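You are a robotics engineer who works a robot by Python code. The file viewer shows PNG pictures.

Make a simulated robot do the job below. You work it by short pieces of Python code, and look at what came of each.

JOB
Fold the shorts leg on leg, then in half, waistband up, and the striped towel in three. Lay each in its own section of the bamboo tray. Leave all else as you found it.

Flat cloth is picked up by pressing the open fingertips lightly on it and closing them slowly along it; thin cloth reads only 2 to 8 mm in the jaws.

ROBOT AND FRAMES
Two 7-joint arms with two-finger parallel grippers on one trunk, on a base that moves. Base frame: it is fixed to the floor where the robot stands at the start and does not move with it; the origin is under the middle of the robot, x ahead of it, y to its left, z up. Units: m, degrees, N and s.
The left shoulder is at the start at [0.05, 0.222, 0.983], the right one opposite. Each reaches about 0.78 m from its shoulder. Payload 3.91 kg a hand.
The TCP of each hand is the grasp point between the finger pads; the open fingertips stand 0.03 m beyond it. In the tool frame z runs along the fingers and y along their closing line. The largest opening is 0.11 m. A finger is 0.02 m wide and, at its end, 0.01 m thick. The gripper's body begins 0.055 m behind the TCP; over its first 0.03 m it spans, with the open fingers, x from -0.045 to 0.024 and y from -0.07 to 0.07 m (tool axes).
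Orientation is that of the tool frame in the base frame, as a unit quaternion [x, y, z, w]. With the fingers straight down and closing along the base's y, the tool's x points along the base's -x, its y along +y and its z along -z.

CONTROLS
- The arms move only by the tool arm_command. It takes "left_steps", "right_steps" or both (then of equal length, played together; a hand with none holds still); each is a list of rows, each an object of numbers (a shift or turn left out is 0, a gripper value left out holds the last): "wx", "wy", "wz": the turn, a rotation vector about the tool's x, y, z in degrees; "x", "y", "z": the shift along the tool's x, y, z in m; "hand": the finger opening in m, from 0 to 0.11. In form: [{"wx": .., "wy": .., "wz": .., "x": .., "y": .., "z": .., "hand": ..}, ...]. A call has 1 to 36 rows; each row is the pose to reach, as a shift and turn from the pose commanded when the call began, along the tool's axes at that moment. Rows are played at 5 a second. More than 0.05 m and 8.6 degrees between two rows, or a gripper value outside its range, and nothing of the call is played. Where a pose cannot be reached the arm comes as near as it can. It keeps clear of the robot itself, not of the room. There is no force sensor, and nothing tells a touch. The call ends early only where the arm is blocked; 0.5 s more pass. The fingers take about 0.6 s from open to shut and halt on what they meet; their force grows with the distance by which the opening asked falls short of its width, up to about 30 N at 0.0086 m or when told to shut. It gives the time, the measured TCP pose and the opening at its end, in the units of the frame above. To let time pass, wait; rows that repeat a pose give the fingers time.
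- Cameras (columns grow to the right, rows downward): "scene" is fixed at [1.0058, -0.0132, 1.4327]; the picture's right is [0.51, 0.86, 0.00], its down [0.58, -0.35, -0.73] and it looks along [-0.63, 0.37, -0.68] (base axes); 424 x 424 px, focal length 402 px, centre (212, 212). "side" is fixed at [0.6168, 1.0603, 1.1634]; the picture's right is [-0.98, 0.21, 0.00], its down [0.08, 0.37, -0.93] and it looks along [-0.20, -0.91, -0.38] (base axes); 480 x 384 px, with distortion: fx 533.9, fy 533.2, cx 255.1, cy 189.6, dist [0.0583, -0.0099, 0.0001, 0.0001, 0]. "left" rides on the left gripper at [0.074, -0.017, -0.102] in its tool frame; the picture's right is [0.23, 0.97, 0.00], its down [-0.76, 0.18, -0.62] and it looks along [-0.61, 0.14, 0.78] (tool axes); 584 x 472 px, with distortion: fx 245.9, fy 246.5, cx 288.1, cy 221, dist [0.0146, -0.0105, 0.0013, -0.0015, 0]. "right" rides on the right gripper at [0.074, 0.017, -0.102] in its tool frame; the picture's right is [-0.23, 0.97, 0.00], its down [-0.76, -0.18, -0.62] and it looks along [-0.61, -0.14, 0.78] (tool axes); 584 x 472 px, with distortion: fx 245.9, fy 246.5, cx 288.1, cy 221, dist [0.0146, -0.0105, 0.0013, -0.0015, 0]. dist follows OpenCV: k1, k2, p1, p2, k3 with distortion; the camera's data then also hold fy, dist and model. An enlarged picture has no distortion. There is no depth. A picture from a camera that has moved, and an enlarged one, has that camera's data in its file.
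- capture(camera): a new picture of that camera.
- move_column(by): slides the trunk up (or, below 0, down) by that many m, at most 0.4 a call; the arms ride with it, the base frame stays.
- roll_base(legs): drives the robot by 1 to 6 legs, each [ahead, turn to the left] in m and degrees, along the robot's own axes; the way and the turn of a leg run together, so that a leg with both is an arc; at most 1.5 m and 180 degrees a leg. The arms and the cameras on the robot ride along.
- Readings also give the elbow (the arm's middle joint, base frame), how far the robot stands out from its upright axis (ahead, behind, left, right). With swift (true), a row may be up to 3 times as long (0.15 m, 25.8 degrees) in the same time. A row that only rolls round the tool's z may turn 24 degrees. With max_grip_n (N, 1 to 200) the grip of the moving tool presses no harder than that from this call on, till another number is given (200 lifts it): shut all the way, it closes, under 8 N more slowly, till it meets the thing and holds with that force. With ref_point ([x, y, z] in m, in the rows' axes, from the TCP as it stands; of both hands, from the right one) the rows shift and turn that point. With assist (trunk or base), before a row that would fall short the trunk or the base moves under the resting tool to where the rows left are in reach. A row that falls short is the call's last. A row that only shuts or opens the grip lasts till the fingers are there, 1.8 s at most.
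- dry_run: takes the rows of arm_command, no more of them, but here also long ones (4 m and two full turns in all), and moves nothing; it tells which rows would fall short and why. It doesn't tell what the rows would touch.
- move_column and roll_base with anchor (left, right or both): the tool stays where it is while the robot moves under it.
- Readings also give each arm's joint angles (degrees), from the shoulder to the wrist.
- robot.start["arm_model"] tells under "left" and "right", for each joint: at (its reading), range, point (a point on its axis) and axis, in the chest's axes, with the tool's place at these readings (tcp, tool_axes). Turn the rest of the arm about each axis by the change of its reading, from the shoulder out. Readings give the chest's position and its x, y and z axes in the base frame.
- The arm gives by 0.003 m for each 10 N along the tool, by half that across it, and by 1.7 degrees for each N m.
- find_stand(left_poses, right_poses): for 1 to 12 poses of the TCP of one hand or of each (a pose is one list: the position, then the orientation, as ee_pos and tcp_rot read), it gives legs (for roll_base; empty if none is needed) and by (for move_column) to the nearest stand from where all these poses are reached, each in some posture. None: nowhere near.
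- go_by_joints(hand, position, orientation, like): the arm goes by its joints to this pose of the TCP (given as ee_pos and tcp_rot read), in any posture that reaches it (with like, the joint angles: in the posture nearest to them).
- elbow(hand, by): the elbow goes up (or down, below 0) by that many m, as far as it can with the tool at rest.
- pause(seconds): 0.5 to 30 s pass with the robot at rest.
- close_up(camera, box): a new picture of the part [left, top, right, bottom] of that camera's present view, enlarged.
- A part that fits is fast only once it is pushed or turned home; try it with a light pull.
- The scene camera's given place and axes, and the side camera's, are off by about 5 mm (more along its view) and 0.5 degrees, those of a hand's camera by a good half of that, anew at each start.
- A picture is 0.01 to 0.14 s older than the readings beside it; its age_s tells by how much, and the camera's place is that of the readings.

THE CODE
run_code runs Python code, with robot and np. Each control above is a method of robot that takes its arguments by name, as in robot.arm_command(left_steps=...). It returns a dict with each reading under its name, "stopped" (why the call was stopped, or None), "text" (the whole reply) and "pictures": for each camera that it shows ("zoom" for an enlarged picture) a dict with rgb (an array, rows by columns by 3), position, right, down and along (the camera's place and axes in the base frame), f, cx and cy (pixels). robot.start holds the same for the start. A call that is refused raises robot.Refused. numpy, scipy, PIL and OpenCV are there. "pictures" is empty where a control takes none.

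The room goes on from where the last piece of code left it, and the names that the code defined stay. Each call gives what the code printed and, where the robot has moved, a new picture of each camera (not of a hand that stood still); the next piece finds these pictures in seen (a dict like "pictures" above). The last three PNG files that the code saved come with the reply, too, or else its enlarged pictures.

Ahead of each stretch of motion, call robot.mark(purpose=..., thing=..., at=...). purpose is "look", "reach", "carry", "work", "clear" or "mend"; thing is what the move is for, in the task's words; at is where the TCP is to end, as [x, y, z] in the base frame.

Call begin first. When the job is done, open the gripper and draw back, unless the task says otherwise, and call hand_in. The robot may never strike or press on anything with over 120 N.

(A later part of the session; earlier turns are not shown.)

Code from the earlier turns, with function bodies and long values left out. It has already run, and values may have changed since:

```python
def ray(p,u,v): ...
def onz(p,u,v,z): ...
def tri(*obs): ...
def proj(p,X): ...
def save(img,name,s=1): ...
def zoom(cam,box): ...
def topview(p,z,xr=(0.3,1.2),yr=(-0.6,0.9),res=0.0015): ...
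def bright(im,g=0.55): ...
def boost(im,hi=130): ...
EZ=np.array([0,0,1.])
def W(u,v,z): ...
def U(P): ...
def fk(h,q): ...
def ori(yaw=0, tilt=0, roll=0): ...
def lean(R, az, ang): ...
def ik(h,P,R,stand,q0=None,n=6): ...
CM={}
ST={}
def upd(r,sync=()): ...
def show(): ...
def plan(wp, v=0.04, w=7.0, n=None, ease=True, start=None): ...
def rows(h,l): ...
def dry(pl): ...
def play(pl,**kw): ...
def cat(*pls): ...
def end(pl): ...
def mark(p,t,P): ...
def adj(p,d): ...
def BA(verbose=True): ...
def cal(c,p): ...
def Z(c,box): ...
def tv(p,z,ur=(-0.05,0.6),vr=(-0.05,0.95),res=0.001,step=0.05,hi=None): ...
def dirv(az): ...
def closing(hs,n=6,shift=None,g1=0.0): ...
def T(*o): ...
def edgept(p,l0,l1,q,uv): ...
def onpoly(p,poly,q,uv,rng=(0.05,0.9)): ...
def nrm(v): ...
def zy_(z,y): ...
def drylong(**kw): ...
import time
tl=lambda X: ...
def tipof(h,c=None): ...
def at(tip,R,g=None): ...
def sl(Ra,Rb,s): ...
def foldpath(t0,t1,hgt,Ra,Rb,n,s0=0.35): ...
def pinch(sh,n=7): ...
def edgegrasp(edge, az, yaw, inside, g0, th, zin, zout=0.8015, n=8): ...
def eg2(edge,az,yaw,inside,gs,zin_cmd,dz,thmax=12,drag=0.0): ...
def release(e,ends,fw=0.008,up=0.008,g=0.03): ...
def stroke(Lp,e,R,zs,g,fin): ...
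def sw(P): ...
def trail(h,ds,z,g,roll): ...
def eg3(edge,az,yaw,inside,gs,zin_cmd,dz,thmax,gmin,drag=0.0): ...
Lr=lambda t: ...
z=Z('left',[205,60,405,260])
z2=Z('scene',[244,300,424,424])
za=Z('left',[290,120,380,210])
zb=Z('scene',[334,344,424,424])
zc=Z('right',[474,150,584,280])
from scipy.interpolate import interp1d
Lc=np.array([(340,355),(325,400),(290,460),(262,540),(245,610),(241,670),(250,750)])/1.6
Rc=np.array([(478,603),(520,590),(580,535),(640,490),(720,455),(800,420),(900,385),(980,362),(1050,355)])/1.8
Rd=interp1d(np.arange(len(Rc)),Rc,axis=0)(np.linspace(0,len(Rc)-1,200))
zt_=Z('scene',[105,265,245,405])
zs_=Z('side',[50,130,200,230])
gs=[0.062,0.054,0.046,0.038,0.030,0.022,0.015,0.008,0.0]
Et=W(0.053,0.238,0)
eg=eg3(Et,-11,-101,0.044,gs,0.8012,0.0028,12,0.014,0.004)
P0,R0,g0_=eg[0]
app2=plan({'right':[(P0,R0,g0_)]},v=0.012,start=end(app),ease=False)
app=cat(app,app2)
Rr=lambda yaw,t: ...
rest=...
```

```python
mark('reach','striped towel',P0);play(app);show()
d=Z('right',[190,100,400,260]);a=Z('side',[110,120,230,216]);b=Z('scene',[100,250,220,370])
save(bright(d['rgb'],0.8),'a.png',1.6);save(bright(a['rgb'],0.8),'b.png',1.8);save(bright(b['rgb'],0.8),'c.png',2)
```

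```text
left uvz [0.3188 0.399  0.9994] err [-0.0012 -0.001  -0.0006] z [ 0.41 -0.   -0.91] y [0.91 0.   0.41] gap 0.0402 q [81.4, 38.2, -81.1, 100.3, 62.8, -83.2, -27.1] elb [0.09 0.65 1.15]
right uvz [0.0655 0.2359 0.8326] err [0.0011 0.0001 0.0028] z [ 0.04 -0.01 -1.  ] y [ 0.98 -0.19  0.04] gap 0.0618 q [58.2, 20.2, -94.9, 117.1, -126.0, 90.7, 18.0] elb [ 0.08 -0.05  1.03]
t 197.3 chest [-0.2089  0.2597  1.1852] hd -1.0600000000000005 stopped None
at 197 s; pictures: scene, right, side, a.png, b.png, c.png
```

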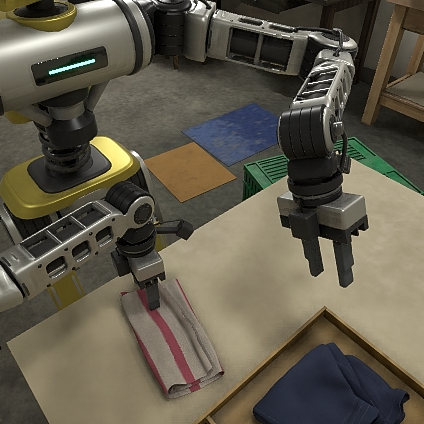

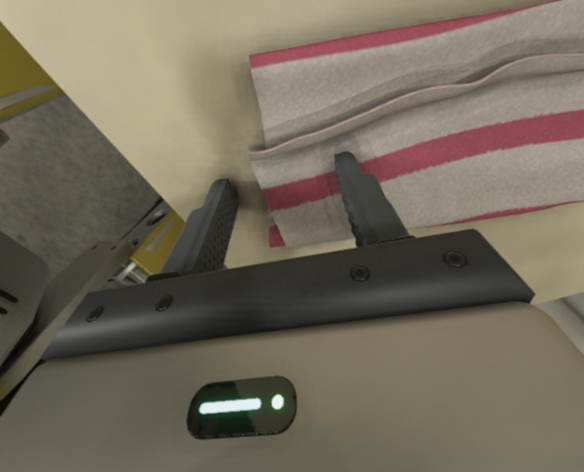

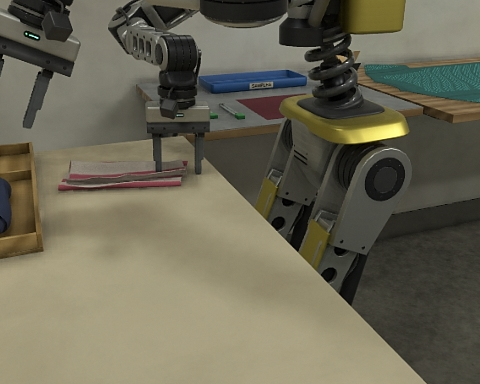

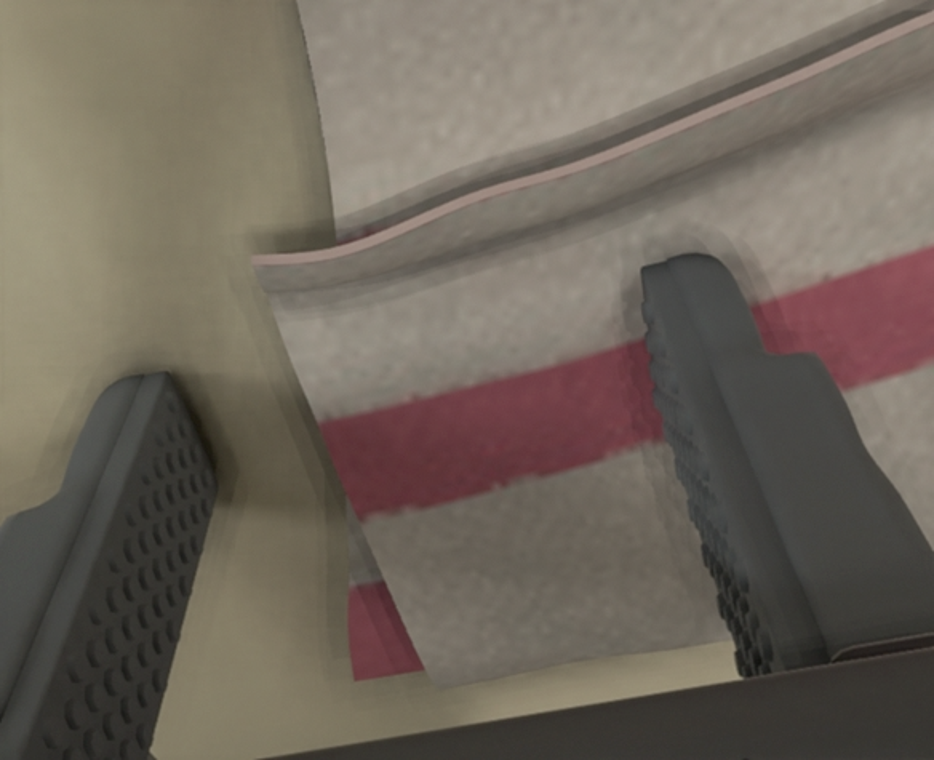

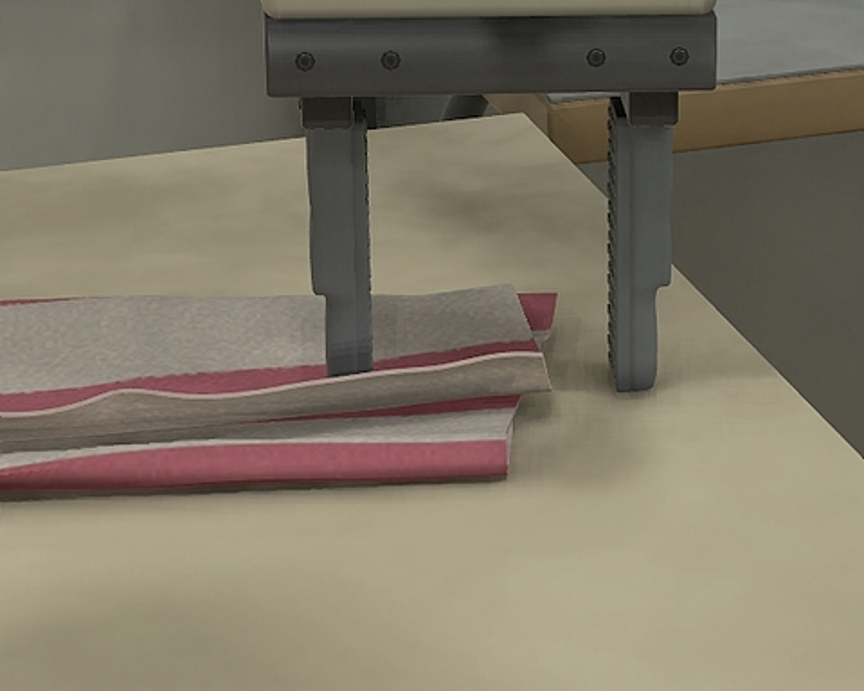

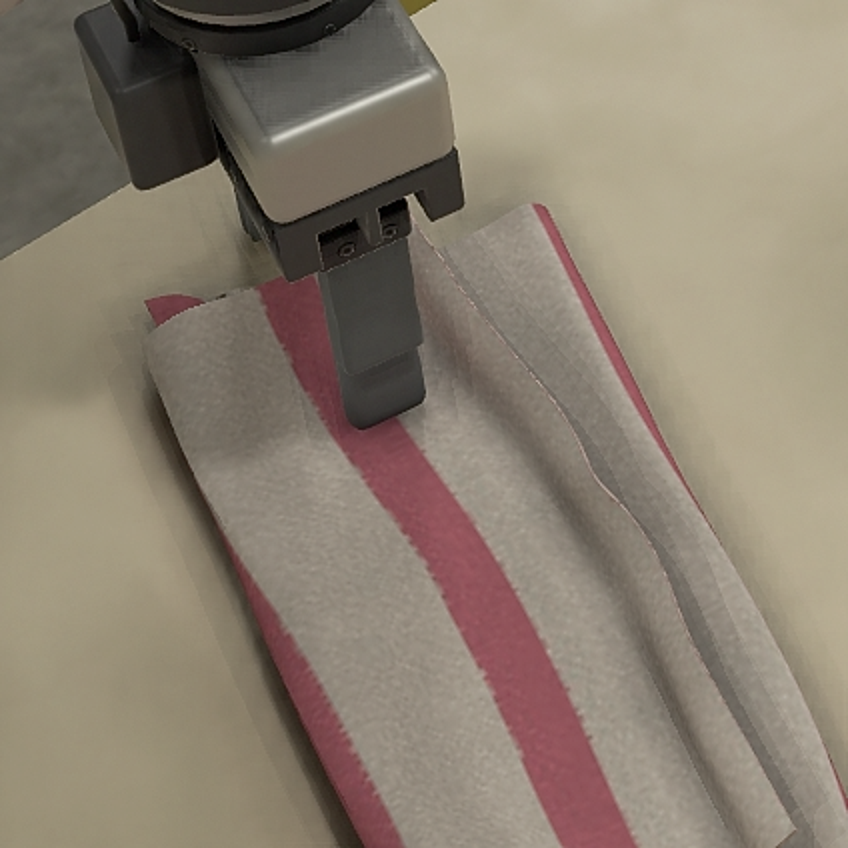

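```python
eg=eg3(Et,-11,-101,0.044,[0.056,0.049,0.042,0.035,0.028,0.021,0.014,0.007,0.0],0.8012,0.0037,14,0.015,0.004)
mark('carry','striped towel',W(0.38,0.09,0.842))
play({'right':eg+[eg[-1]]});show()
if ST['right_finger_gap']>0.003:
    play(plan({'right':[at(W(0.098,0.229,0.86),Rr(-101,22),0)]},v=0.018));show()
d=Z('right',[190,80,430,260]);a=Z('side',[50,100,230,244]);b=Z('scene',[90,250,240,400])
save(bright(d['rgb'],0.8),'a.png',1.6);save(bright(a['rgb'],0.8),'b.png',1.8);save(bright(b['rgb'],0.8),'c.png',2)
```

```text
left uvz [0.3193 0.4005 0.9979] err [-0.0007  0.0005 -0.0021] z [ 0.41 -0.   -0.91] y [0.91 0.   0.41] gap 0.0402 q [81.4, 38.2, -81.1, 100.3, 62.8, -83.2, -27.1] elb [0.09 0.65 1.15]
right uvz [0.0762 0.2335 0.8312] err [-0.0018  0.0003  0.0027] z [ 0.22 -0.04 -0.97] y [ 0.96 -0.19  0.23] gap 0.0071 q [59.0, 18.7, -99.1, 119.6, -137.1, 93.9, 23.4] elb [ 0.08 -0.04  1.03]
t 204.2 chest [-0.2102  0.2601  1.1857] hd -1.0600000000000005 stopped None
left uvz [0.3195 0.4011 0.9994] err [-0.0005  0.0011 -0.0006] z [ 0.41 -0.   -0.91] y [0.91 0.   0.41] gap 0.0402 q [81.3, 38.2, -81.1, 100.3, 62.8, -83.2, -27.1] elb [0.09 0.65 1.15]
right uvz [0.0877 0.2295 0.8888] err [ 0.0007 -0.0017  0.001 ] z [ 0.36 -0.07 -0.93] y [ 0.91 -0.17  0.37] gap 0.0048 q [69.8, 15.8, -101.2, 126.3, -133.9, 100.2, 31.3] elb [ 0.11 -0.03  1.08]
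t 205.6 chest [-0.2091  0.2593  1.1847] hd -1.0600000000000005 stopped None
at 206 s; pictures: scene, right, side, a.png, b.png, c.png
```

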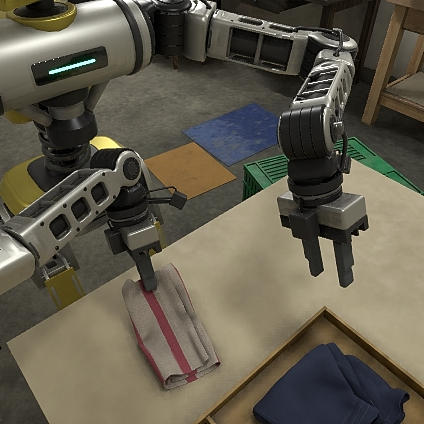

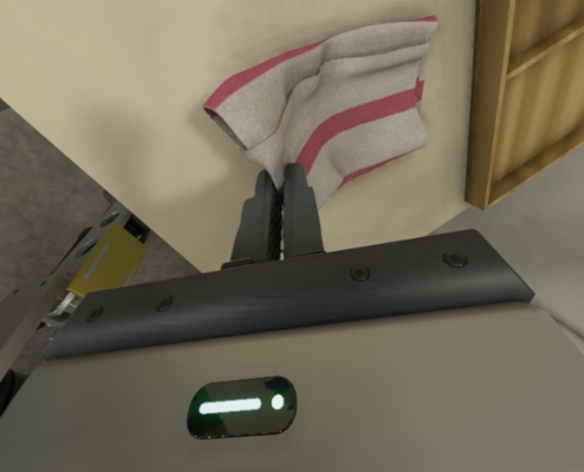

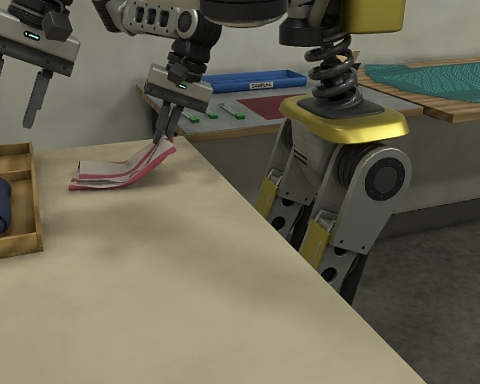

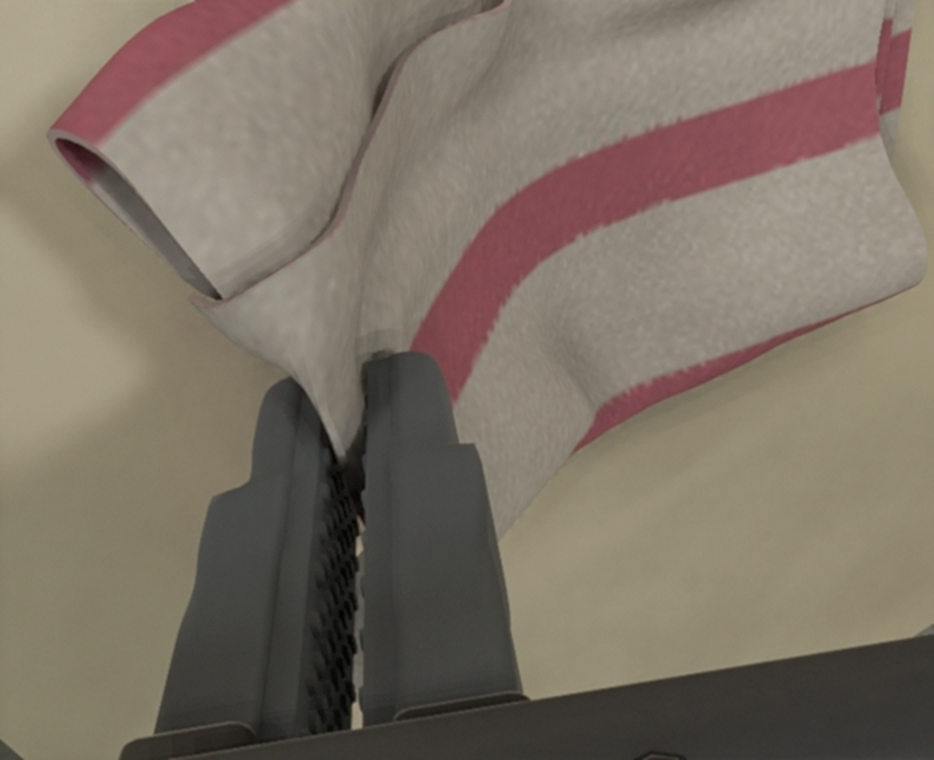

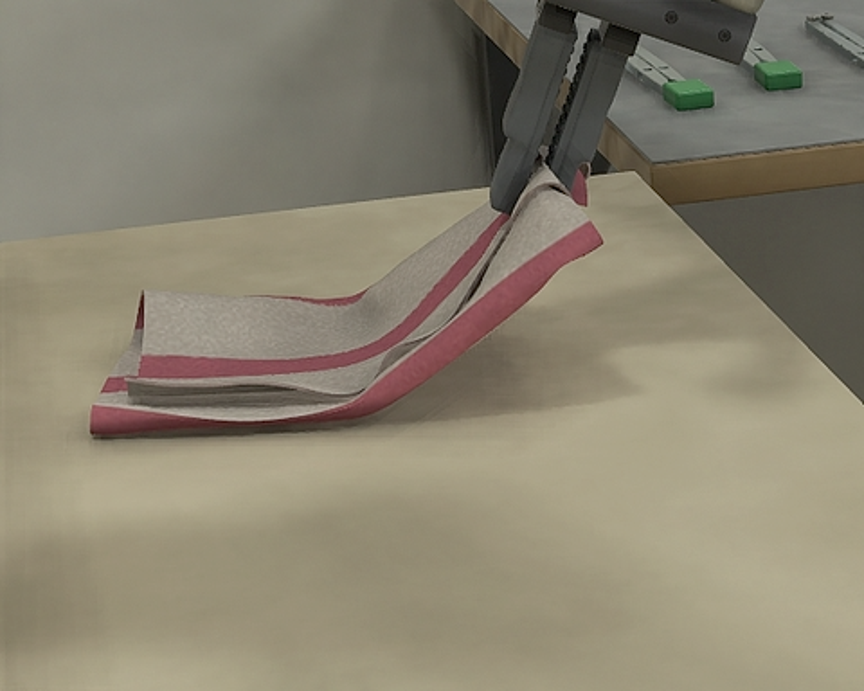

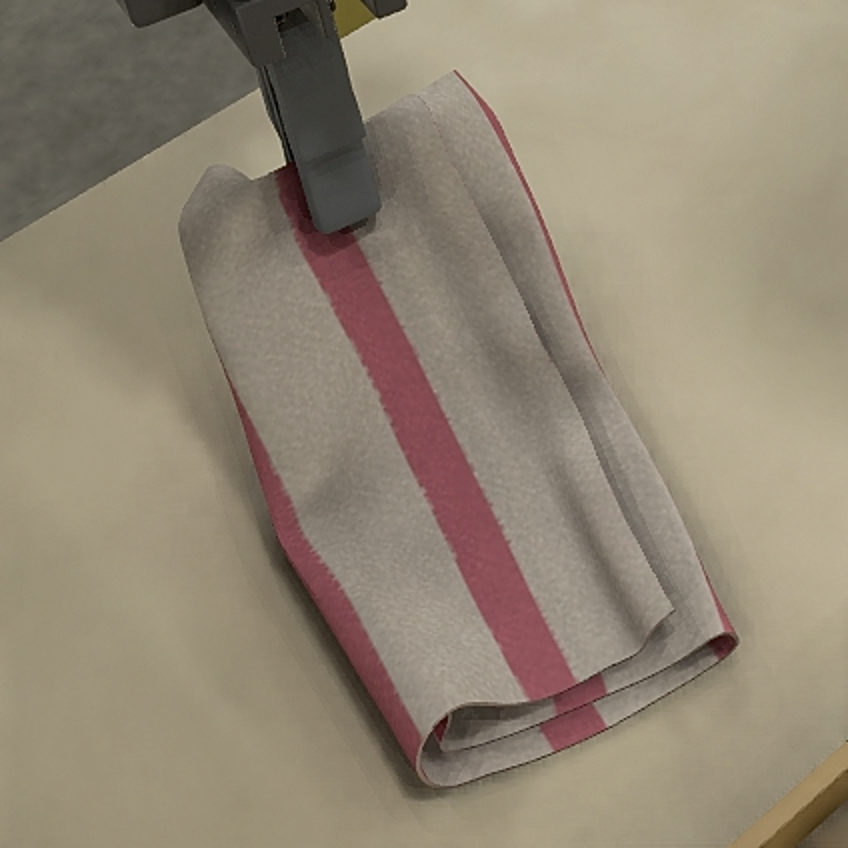

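```python
d=Z('right',[225,130,315,220]);a=Z('side',[140,120,190,170])
save(boost(d['rgb'],190),'a.png',1.6);save(boost(a['rgb'],170),'b.png',1.8)
c=Z('left',[0,150,200,290]);save(boost(c['rgb'],200),'c.png',1.6)
```

```text
at 206 s; pictures: a.png, b.png, c.png
```

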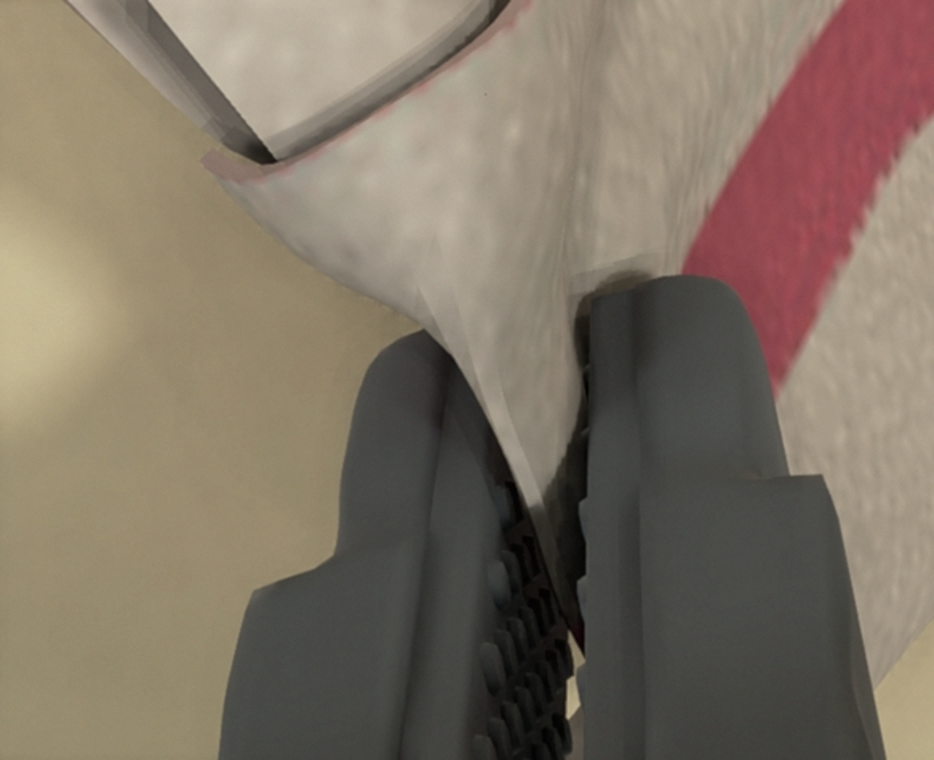

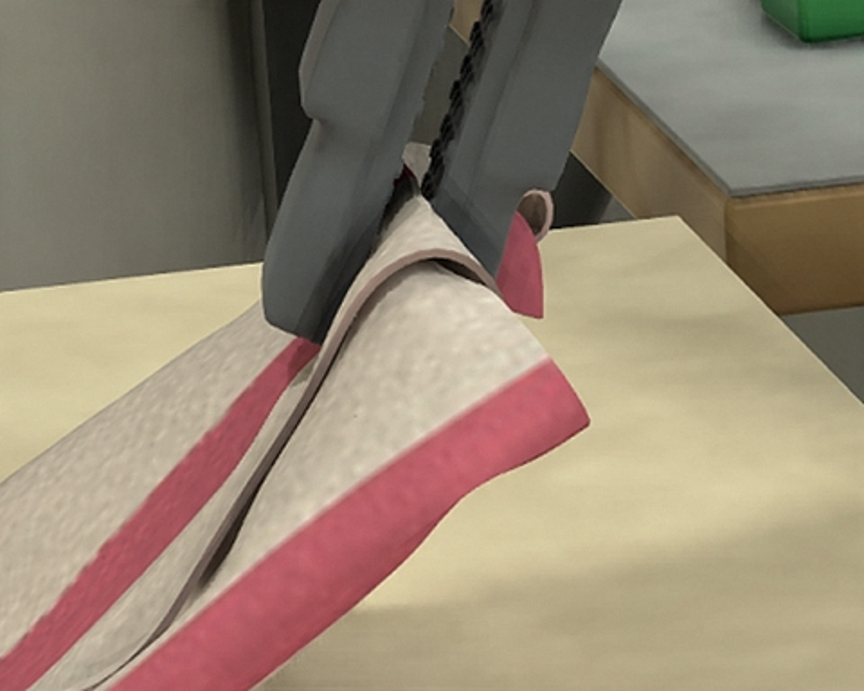

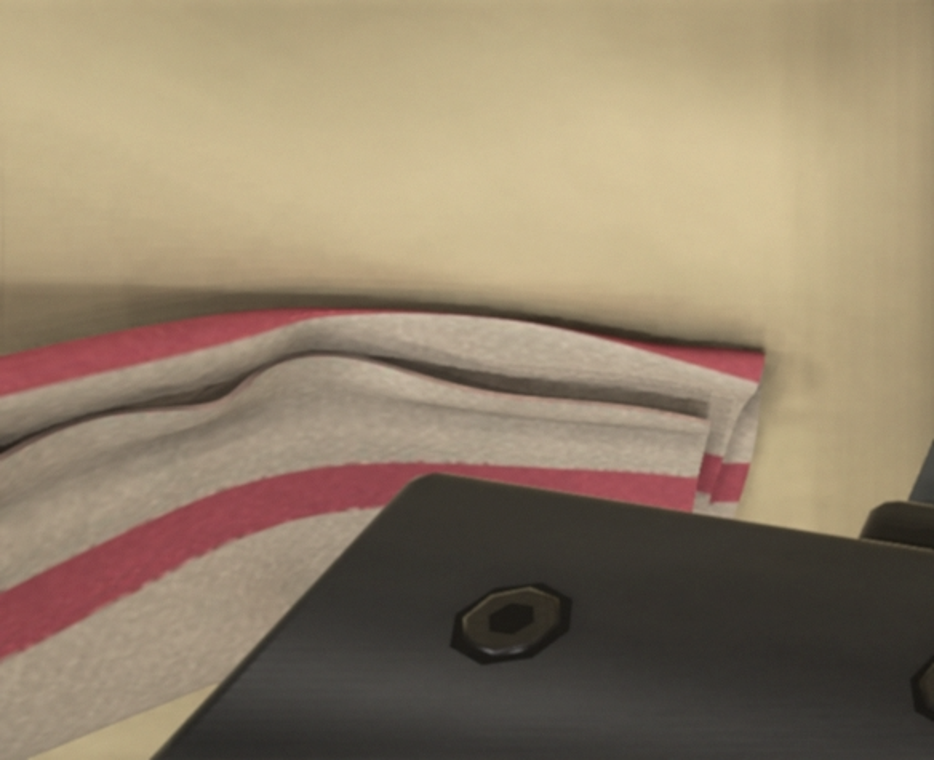

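```python
wp=[at(W(0.135,0.218,0.95),Rr(-100,24),0),at(W(0.195,0.19,1.025),Rr(-97,26),0),at(W(0.285,0.14,1.05),Rr(-93,30),0),at(W(0.42,0.097,1.048),Rr(-90,36),0),at(W(0.505,0.09,1.025),Rr(-90,40),0)]
pl=plan({'right':wp},v=0.027)
r=dry(pl)
if 'every row' in r['text']:
    play(pl);show();time.sleep(0.8)
d=Z('right',[100,20,460,290]);c=Z('left',[200,170,400,300]);a=Z('side',[0,20,120,200])
save(bright(d['rgb'],0.8),'a.png',1.6);save(bright(c['rgb'],0.8),'b.png',1.5);save(bright(a['rgb'],0.8),'c.png',2)
```

```text
24 rows: every row is in reach
left uvz [0.3196 0.401  0.9991] err [-0.0004  0.001  -0.0009] z [ 0.41 -0.   -0.91] y [0.91 0.   0.41] gap 0.0402 q [81.3, 38.2, -81.2, 100.3, 62.7, -83.2, -27.1] elb [0.09 0.65 1.15]
right uvz [0.4868 0.0908 1.0478] err [ 0.0011  0.0008 -0.0002] z [ 0.64 -0.   -0.77] y [ 0.77 -0.    0.64] gap 0.0047 q [88.3, 21.9, -84.7, 58.3, -118.7, 61.3, -48.8] elb [ 0.12 -0.06  1.18]
t 211.0 chest [-0.209   0.2593  1.1851] hd -1.0600000000000005 stopped None
at 213 s; pictures: scene, right, side, a.png, b.png, c.png
```

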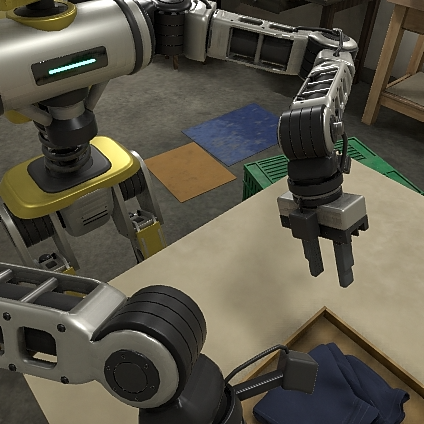

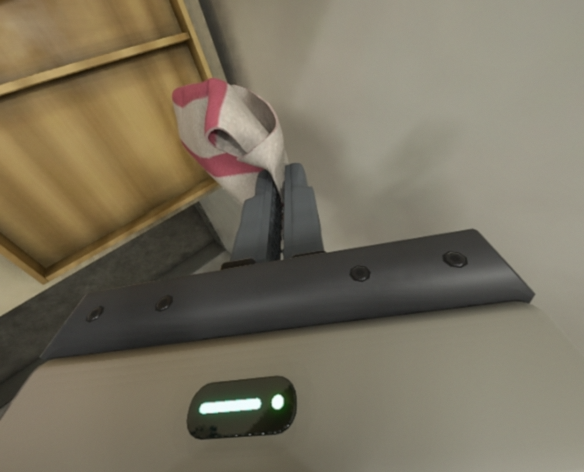

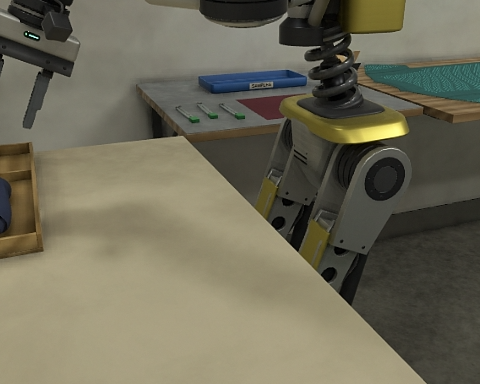

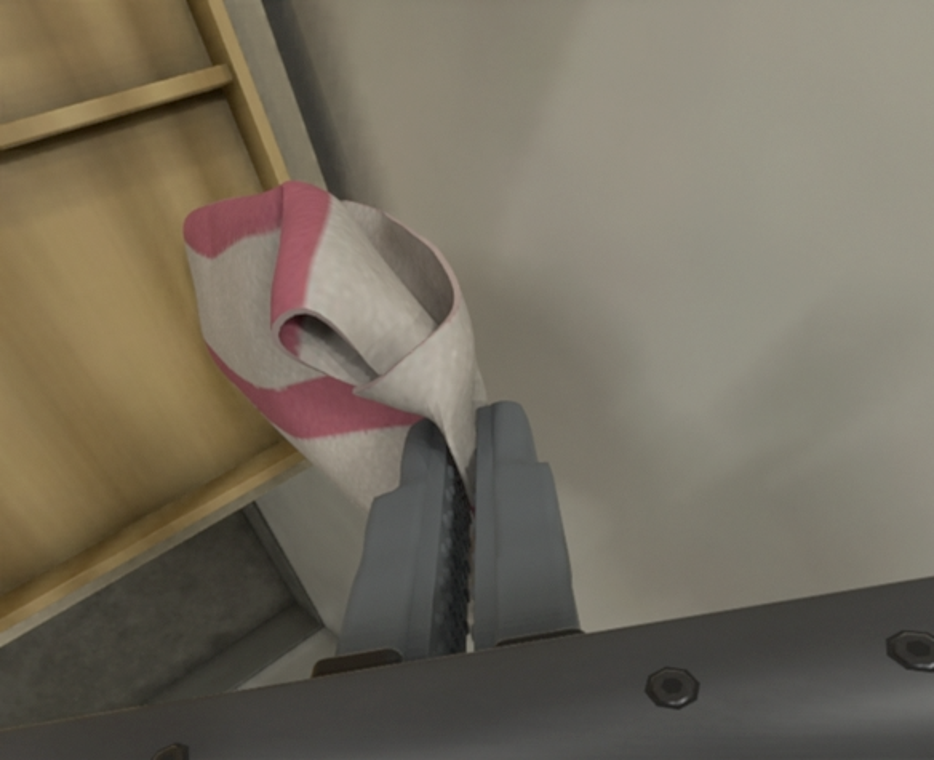

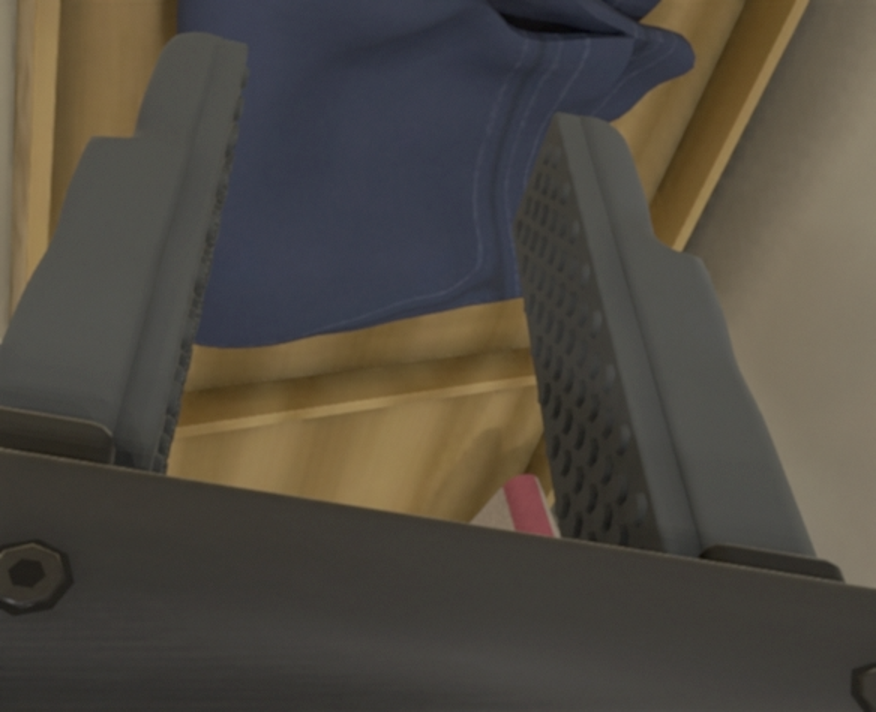

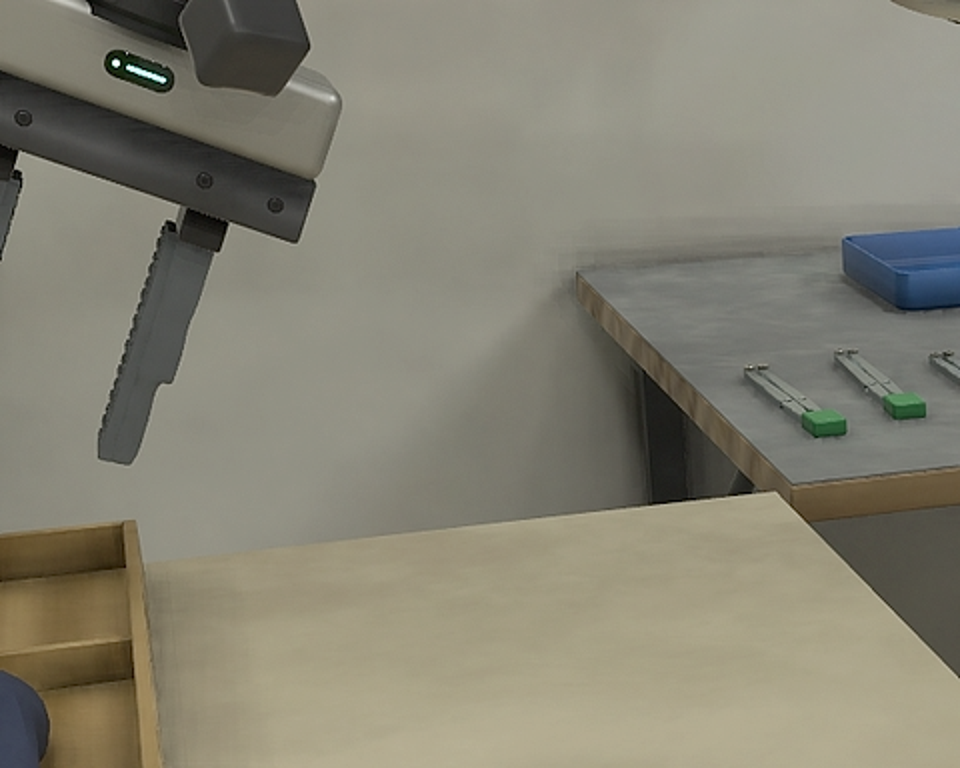

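```python
X=T((c,520/1.5,476/1.5),(d,188/1.6,222/1.6))
zz=U(X)[2]
for p in [(188,222),(205,340),(290,438),(375,505),(385,212),(455,290)]:
    print(p,U(onz(d,p[0]/1.6,p[1]/1.6,zz)))
full=cal('right',robot.capture(camera='right')['pictures']['right'])
save(tv(full,0.827,(0.28,0.62),(-0.04,0.26),0.0005,0.02),'a.png')
print(U(tipof('right')),U(d['position']))
```

```text
[0.5171 0.1373 0.8457] [0.0027, 0.0027]
(188, 222) [0.5147 0.1359 0.8457]
(205, 340) [0.4996 0.0945 0.8457]
(290, 438) [0.5142 0.0394 0.8457]
(375, 505) [ 0.541  -0.0175  0.8457]
(385, 212) [0.6006 0.1135 0.8457]
(455, 290) [0.6274 0.0677 0.8457]
[0.505 0.09  1.025] [0.4349 0.1616 1.1373]
at 213 s; pictures: a.png
```

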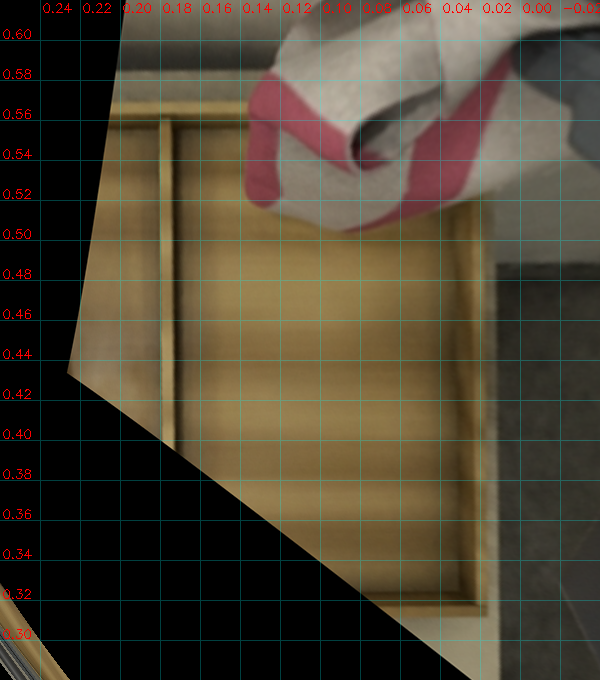

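```python
vv=0.10
wp=[at(W(0.531,vv,1.008),Rr(-90,42),0),at(W(0.524,vv,0.986),Rr(-90,42),0),at(W(0.485,vv,0.955),Rr(-90,43),0),at(W(0.432,vv,0.905),Rr(-90,44),0),at(W(0.392,vv,0.858),Rr(-90,45),0),at(W(0.378,vv,0.838),Rr(-90,46),0)]
pl=plan({'right':wp},v=0.017)
r=dry(pl)
if 'every row' in r['text']:
    play(pl);show()
d=Z('right',[150,20,510,290]);c=Z('left',[200,170,400,300]);a=Z('side',[0,90,100,190])
save(bright(d['rgb'],0.8),'a.png',1.6);save(bright(c['rgb'],0.8),'b.png',1.5);save(bright(a['rgb'],0.8),'c.png',2)
```

```text
19 rows: every row is in reach
left uvz [0.3196 0.401  0.9991] err [-0.0004  0.001  -0.0009] z [ 0.41 -0.   -0.91] y [0.91 0.   0.41] gap 0.0402 q [81.4, 38.2, -81.1, 100.3, 62.8, -83.3, -27.1] elb [0.09 0.65 1.15]
right uvz [0.3579 0.0996 0.8578] err [ 0.0014 -0.0004 -0.001 ] z [ 0.72  0.   -0.69] y [ 0.69 -0.    0.72] gap 0.0047 q [66.4, 36.1, -94.6, 92.3, -158.6, 55.9, -8.7] elb [ 0.06 -0.12  1.08]
t 217.3 chest [-0.2104  0.26    1.1838] hd -1.0600000000000005 stopped None
at 217 s; pictures: scene, right, side, a.png, b.png, c.png
```

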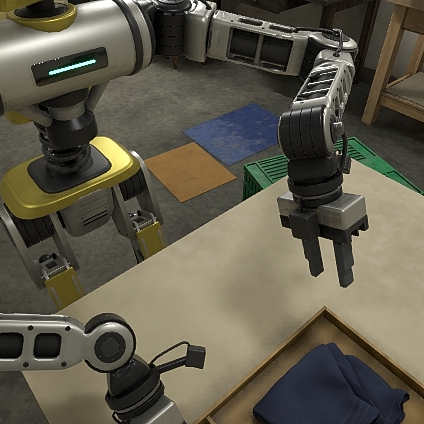

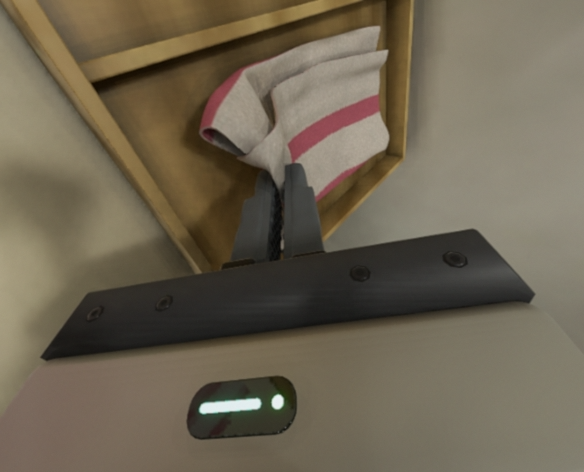

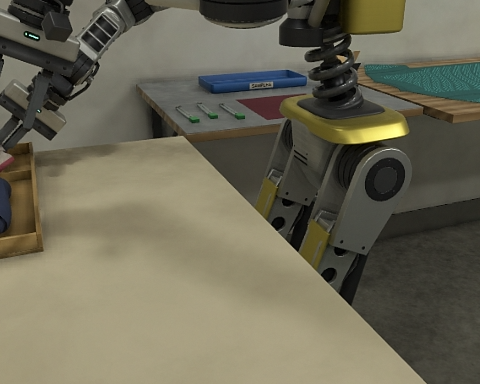

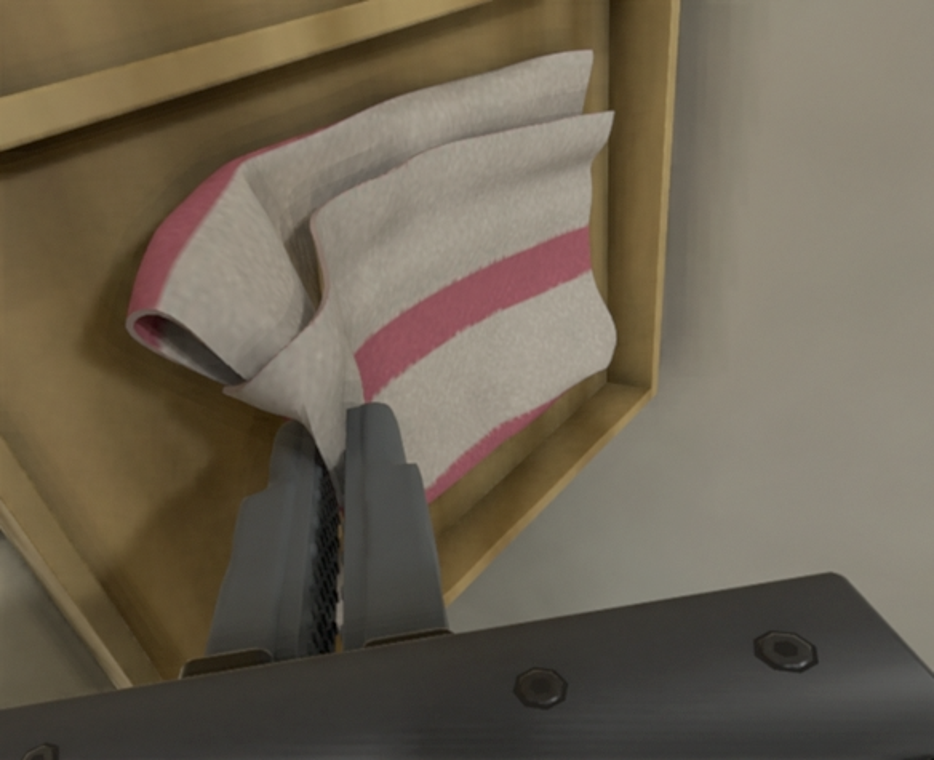

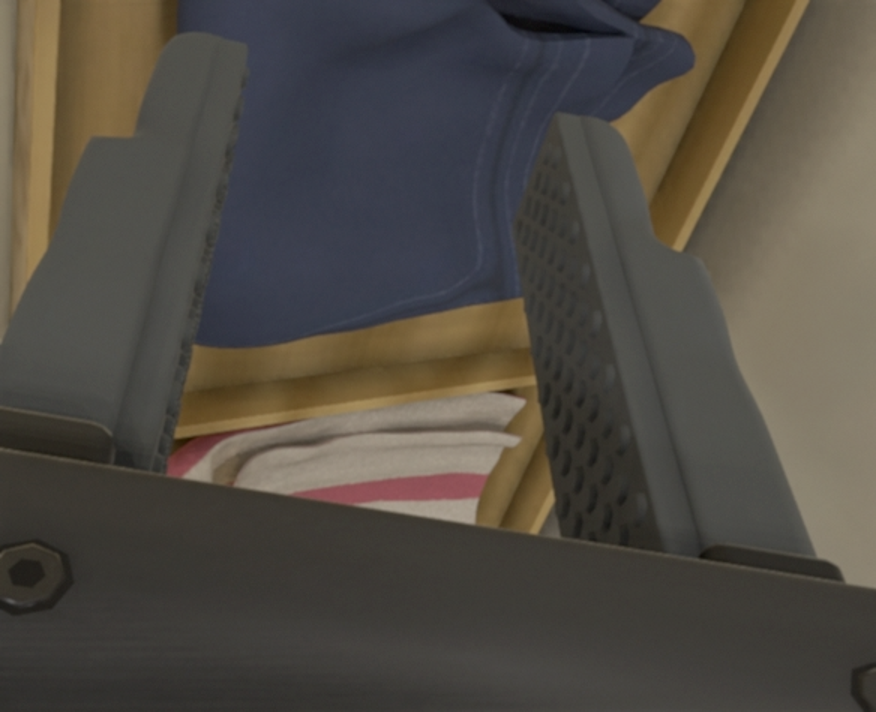

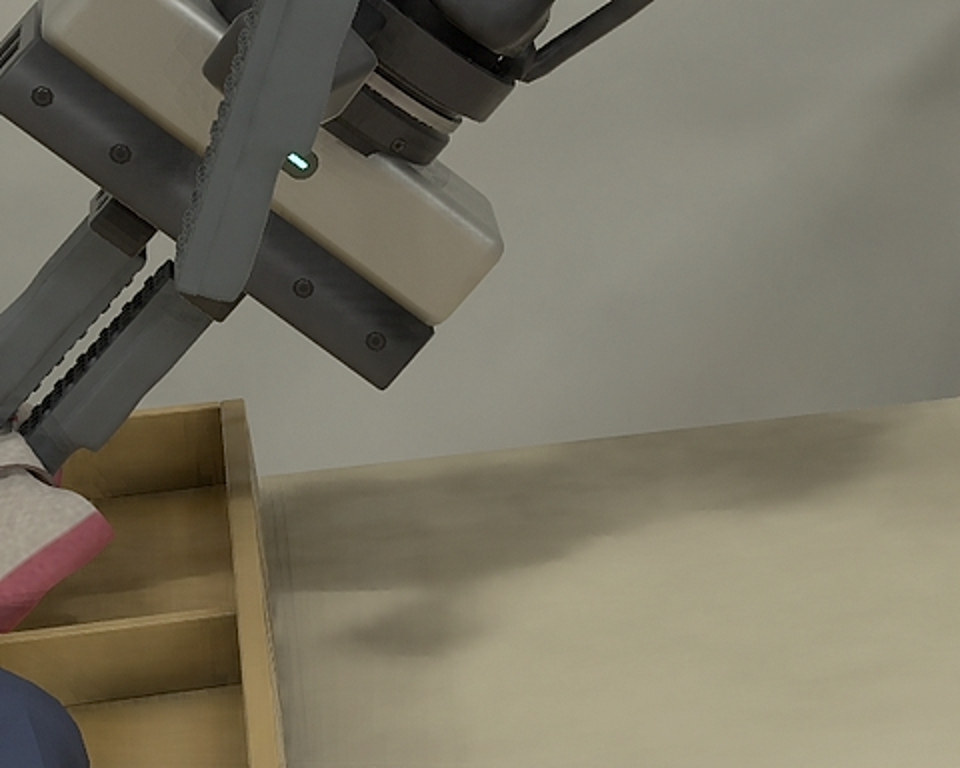

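```python
T((c,524/1.5,400/1.5),(d,592/1.6,51/1.6))
T((c,520/1.5,439/1.5),(d,613/1.6,112/1.6))
T((c,487/1.5,476/1.5),(d,589/1.6,228/1.6))
T((a,114/2,532/2),(d,127/1.6,320/1.6))
save(tv(d,0.812,(0.30,0.60),(-0.0,0.22),0.0004,0.02),'a.png')
```

```text
[0.5318 0.155  0.8163] [0.0009, 0.0009]
[0.5314 0.1377 0.824 ] [0.0013, 0.0013]
[0.5293 0.1034 0.8164] [0.0012, 0.0012]
[0.342  0.1471 0.8368] [0.0009, 0.0009]
at 217 s; pictures: a.png
```

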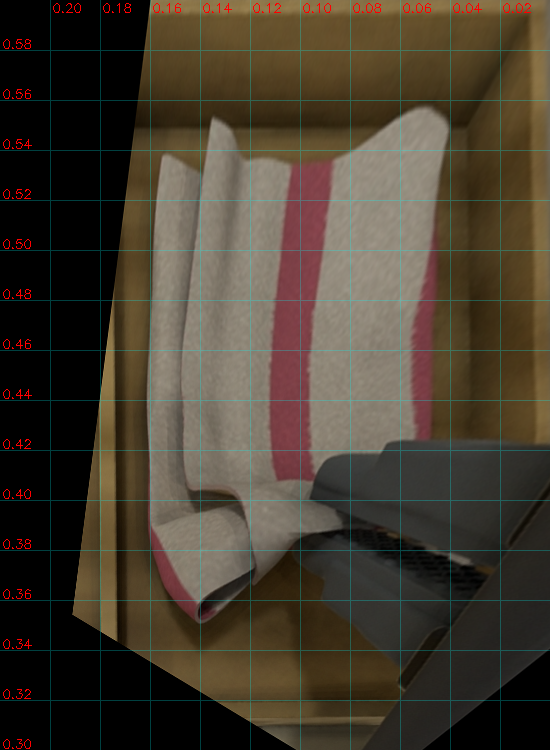

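```python
pl=plan({'right':[at(W(0.376,vv,0.827),Rr(-90,48),0),at(W(0.383,vv,0.8195),Rr(-90,49),0)]},v=0.008)
r=dry(pl)
if 'every row' in r['text']:
    play(pl);show()
d=Z('right',[150,20,510,290]);c=Z('left',[200,170,400,300]);a=Z('side',[0,100,100,200])
save(bright(d['rgb'],0.8),'a.png',1.6);save(bright(c['rgb'],0.8),'b.png',1.5);save(bright(a['rgb'],0.8),'c.png',2)
```

```text
4 rows: every row is in reach
left uvz [0.3194 0.4006 0.9986] err [-0.0006  0.0006 -0.0014] z [ 0.41 -0.   -0.91] y [0.91 0.   0.41] gap 0.0402 q [81.4, 38.2, -81.1, 100.3, 62.8, -83.3, -27.1] elb [0.09 0.65 1.15]
right uvz [0.3599 0.0999 0.8389] err [-0.0005 -0.0001 -0.0003] z [ 0.75  0.   -0.66] y [ 0.66 -0.    0.75] gap 0.0047 q [73.3, 33.2, -109.3, 89.5, -163.1, 51.2, 5.4] elb [ 0.08 -0.11  1.11]
t 218.5 chest [-0.2104  0.2601  1.1839] hd -1.0600000000000005 stopped None
at 219 s; pictures: scene, right, side, a.png, b.png, c.png
```

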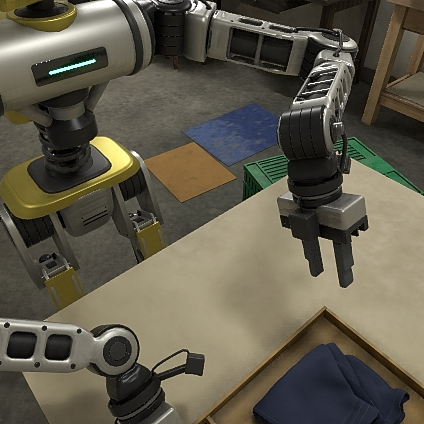

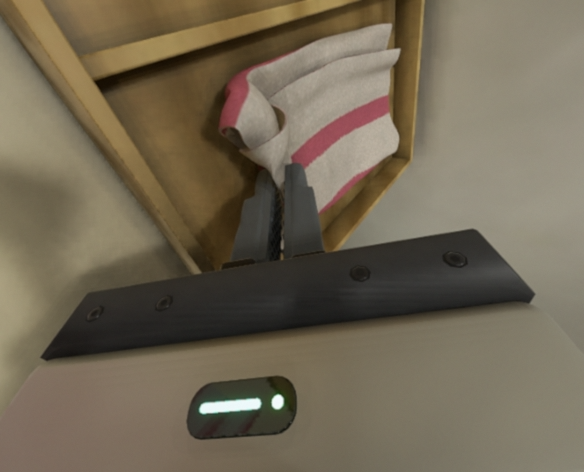

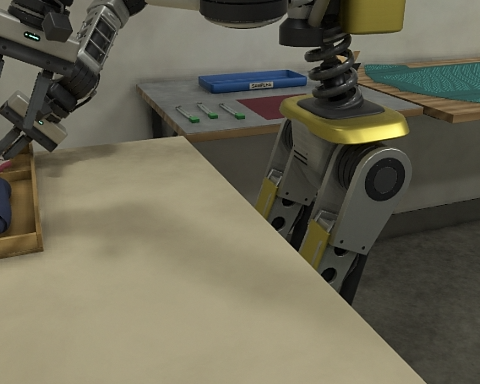

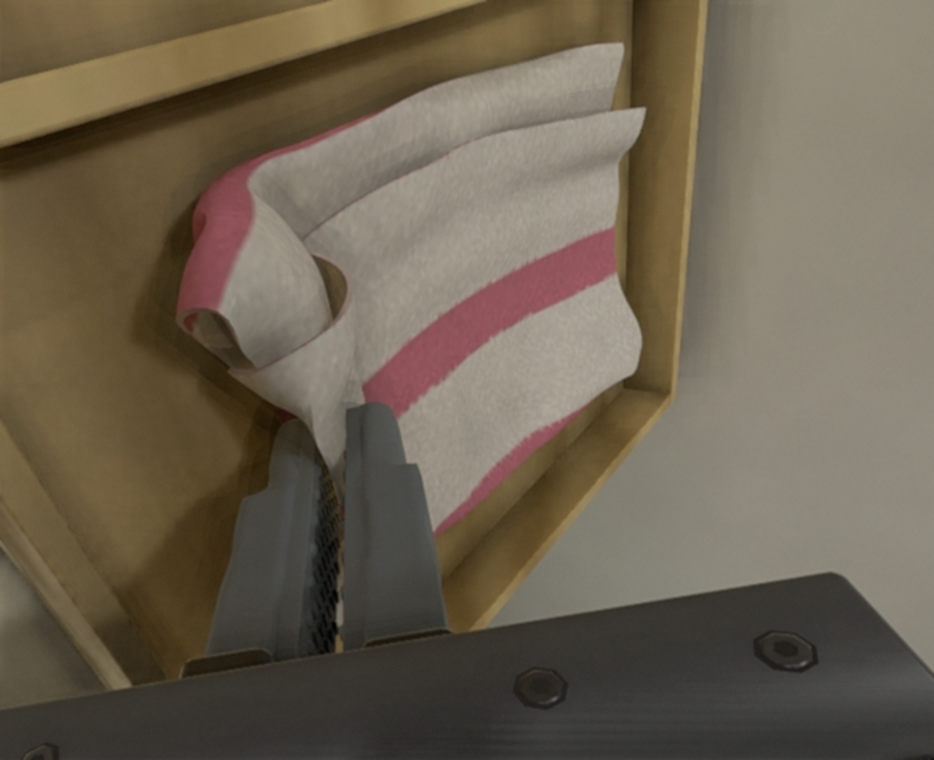

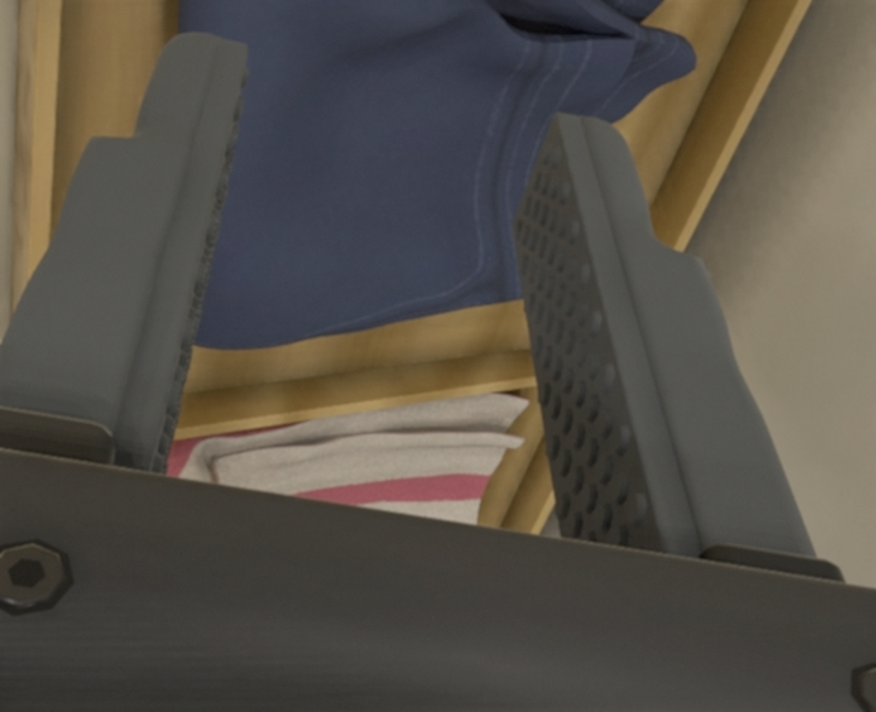

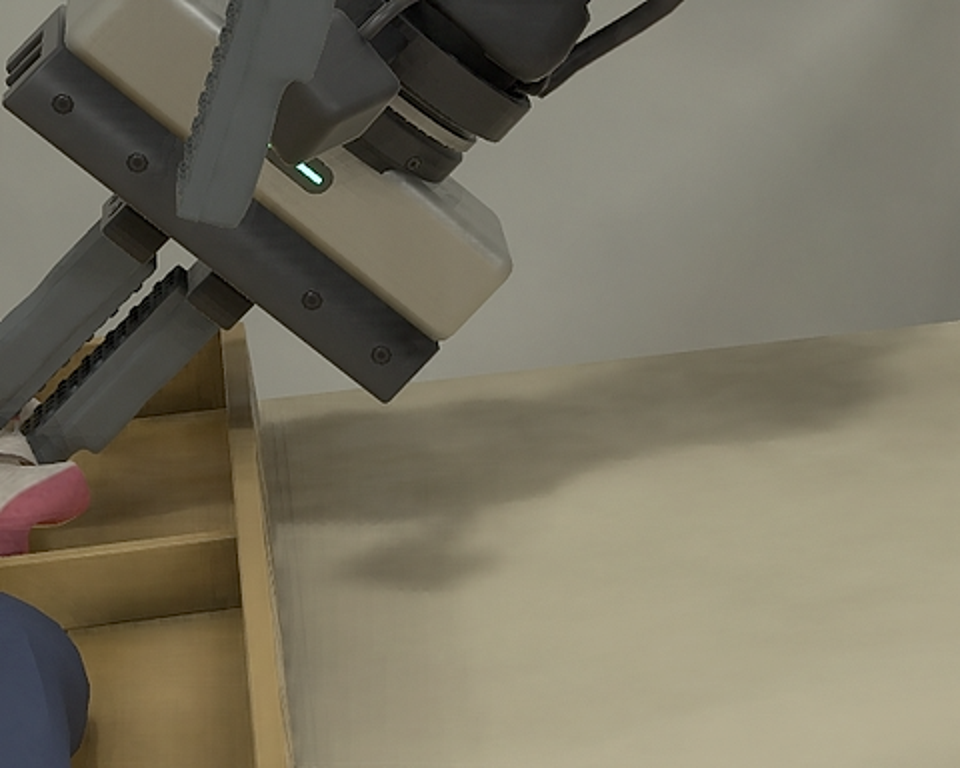

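```python
R=Rr(-90,44)
p0=plan({'right':[at(W(0.366,vv,0.827),Rr(-90,46),0),at(W(0.354,vv,0.827),R,0)]},v=0.008)
P1=p0['right'][-1][0];zt=R[:,2];yt=R[:,1]
r=dry(p0)
if 'every row' in r['text']:
    play(p0);show()
d=Z('right',[150,20,510,290]);c=Z('left',[200,170,400,300]);a=Z('side',[0,100,100,200])
save(bright(d['rgb'],0.8),'a.png',1.6);save(bright(c['rgb'],0.8),'b.png',1.5);save(bright(a['rgb'],0.8),'c.png',2)
```

```text
5 rows: every row is in reach
left uvz [0.3196 0.4006 0.999 ] err [-0.0004  0.0006 -0.001 ] z [ 0.41 -0.   -0.91] y [0.91 0.   0.41] gap 0.0402 q [81.4, 38.2, -81.1, 100.3, 62.8, -83.3, -27.1] elb [0.09 0.65 1.15]
right uvz [0.3343 0.0995 0.8482] err [ 0.0011 -0.0005 -0.0004] z [ 0.69  0.   -0.72] y [ 0.72 -0.    0.69] gap 0.0047 q [75.7, 36.0, -109.4, 96.4, -156.1, 54.7, 1.9] elb [ 0.08 -0.13  1.11]
t 220.0 chest [-0.2103  0.2601  1.184 ] hd -1.0600000000000005 stopped None
at 220 s; pictures: scene, right, side, a.png, b.png, c.png
```

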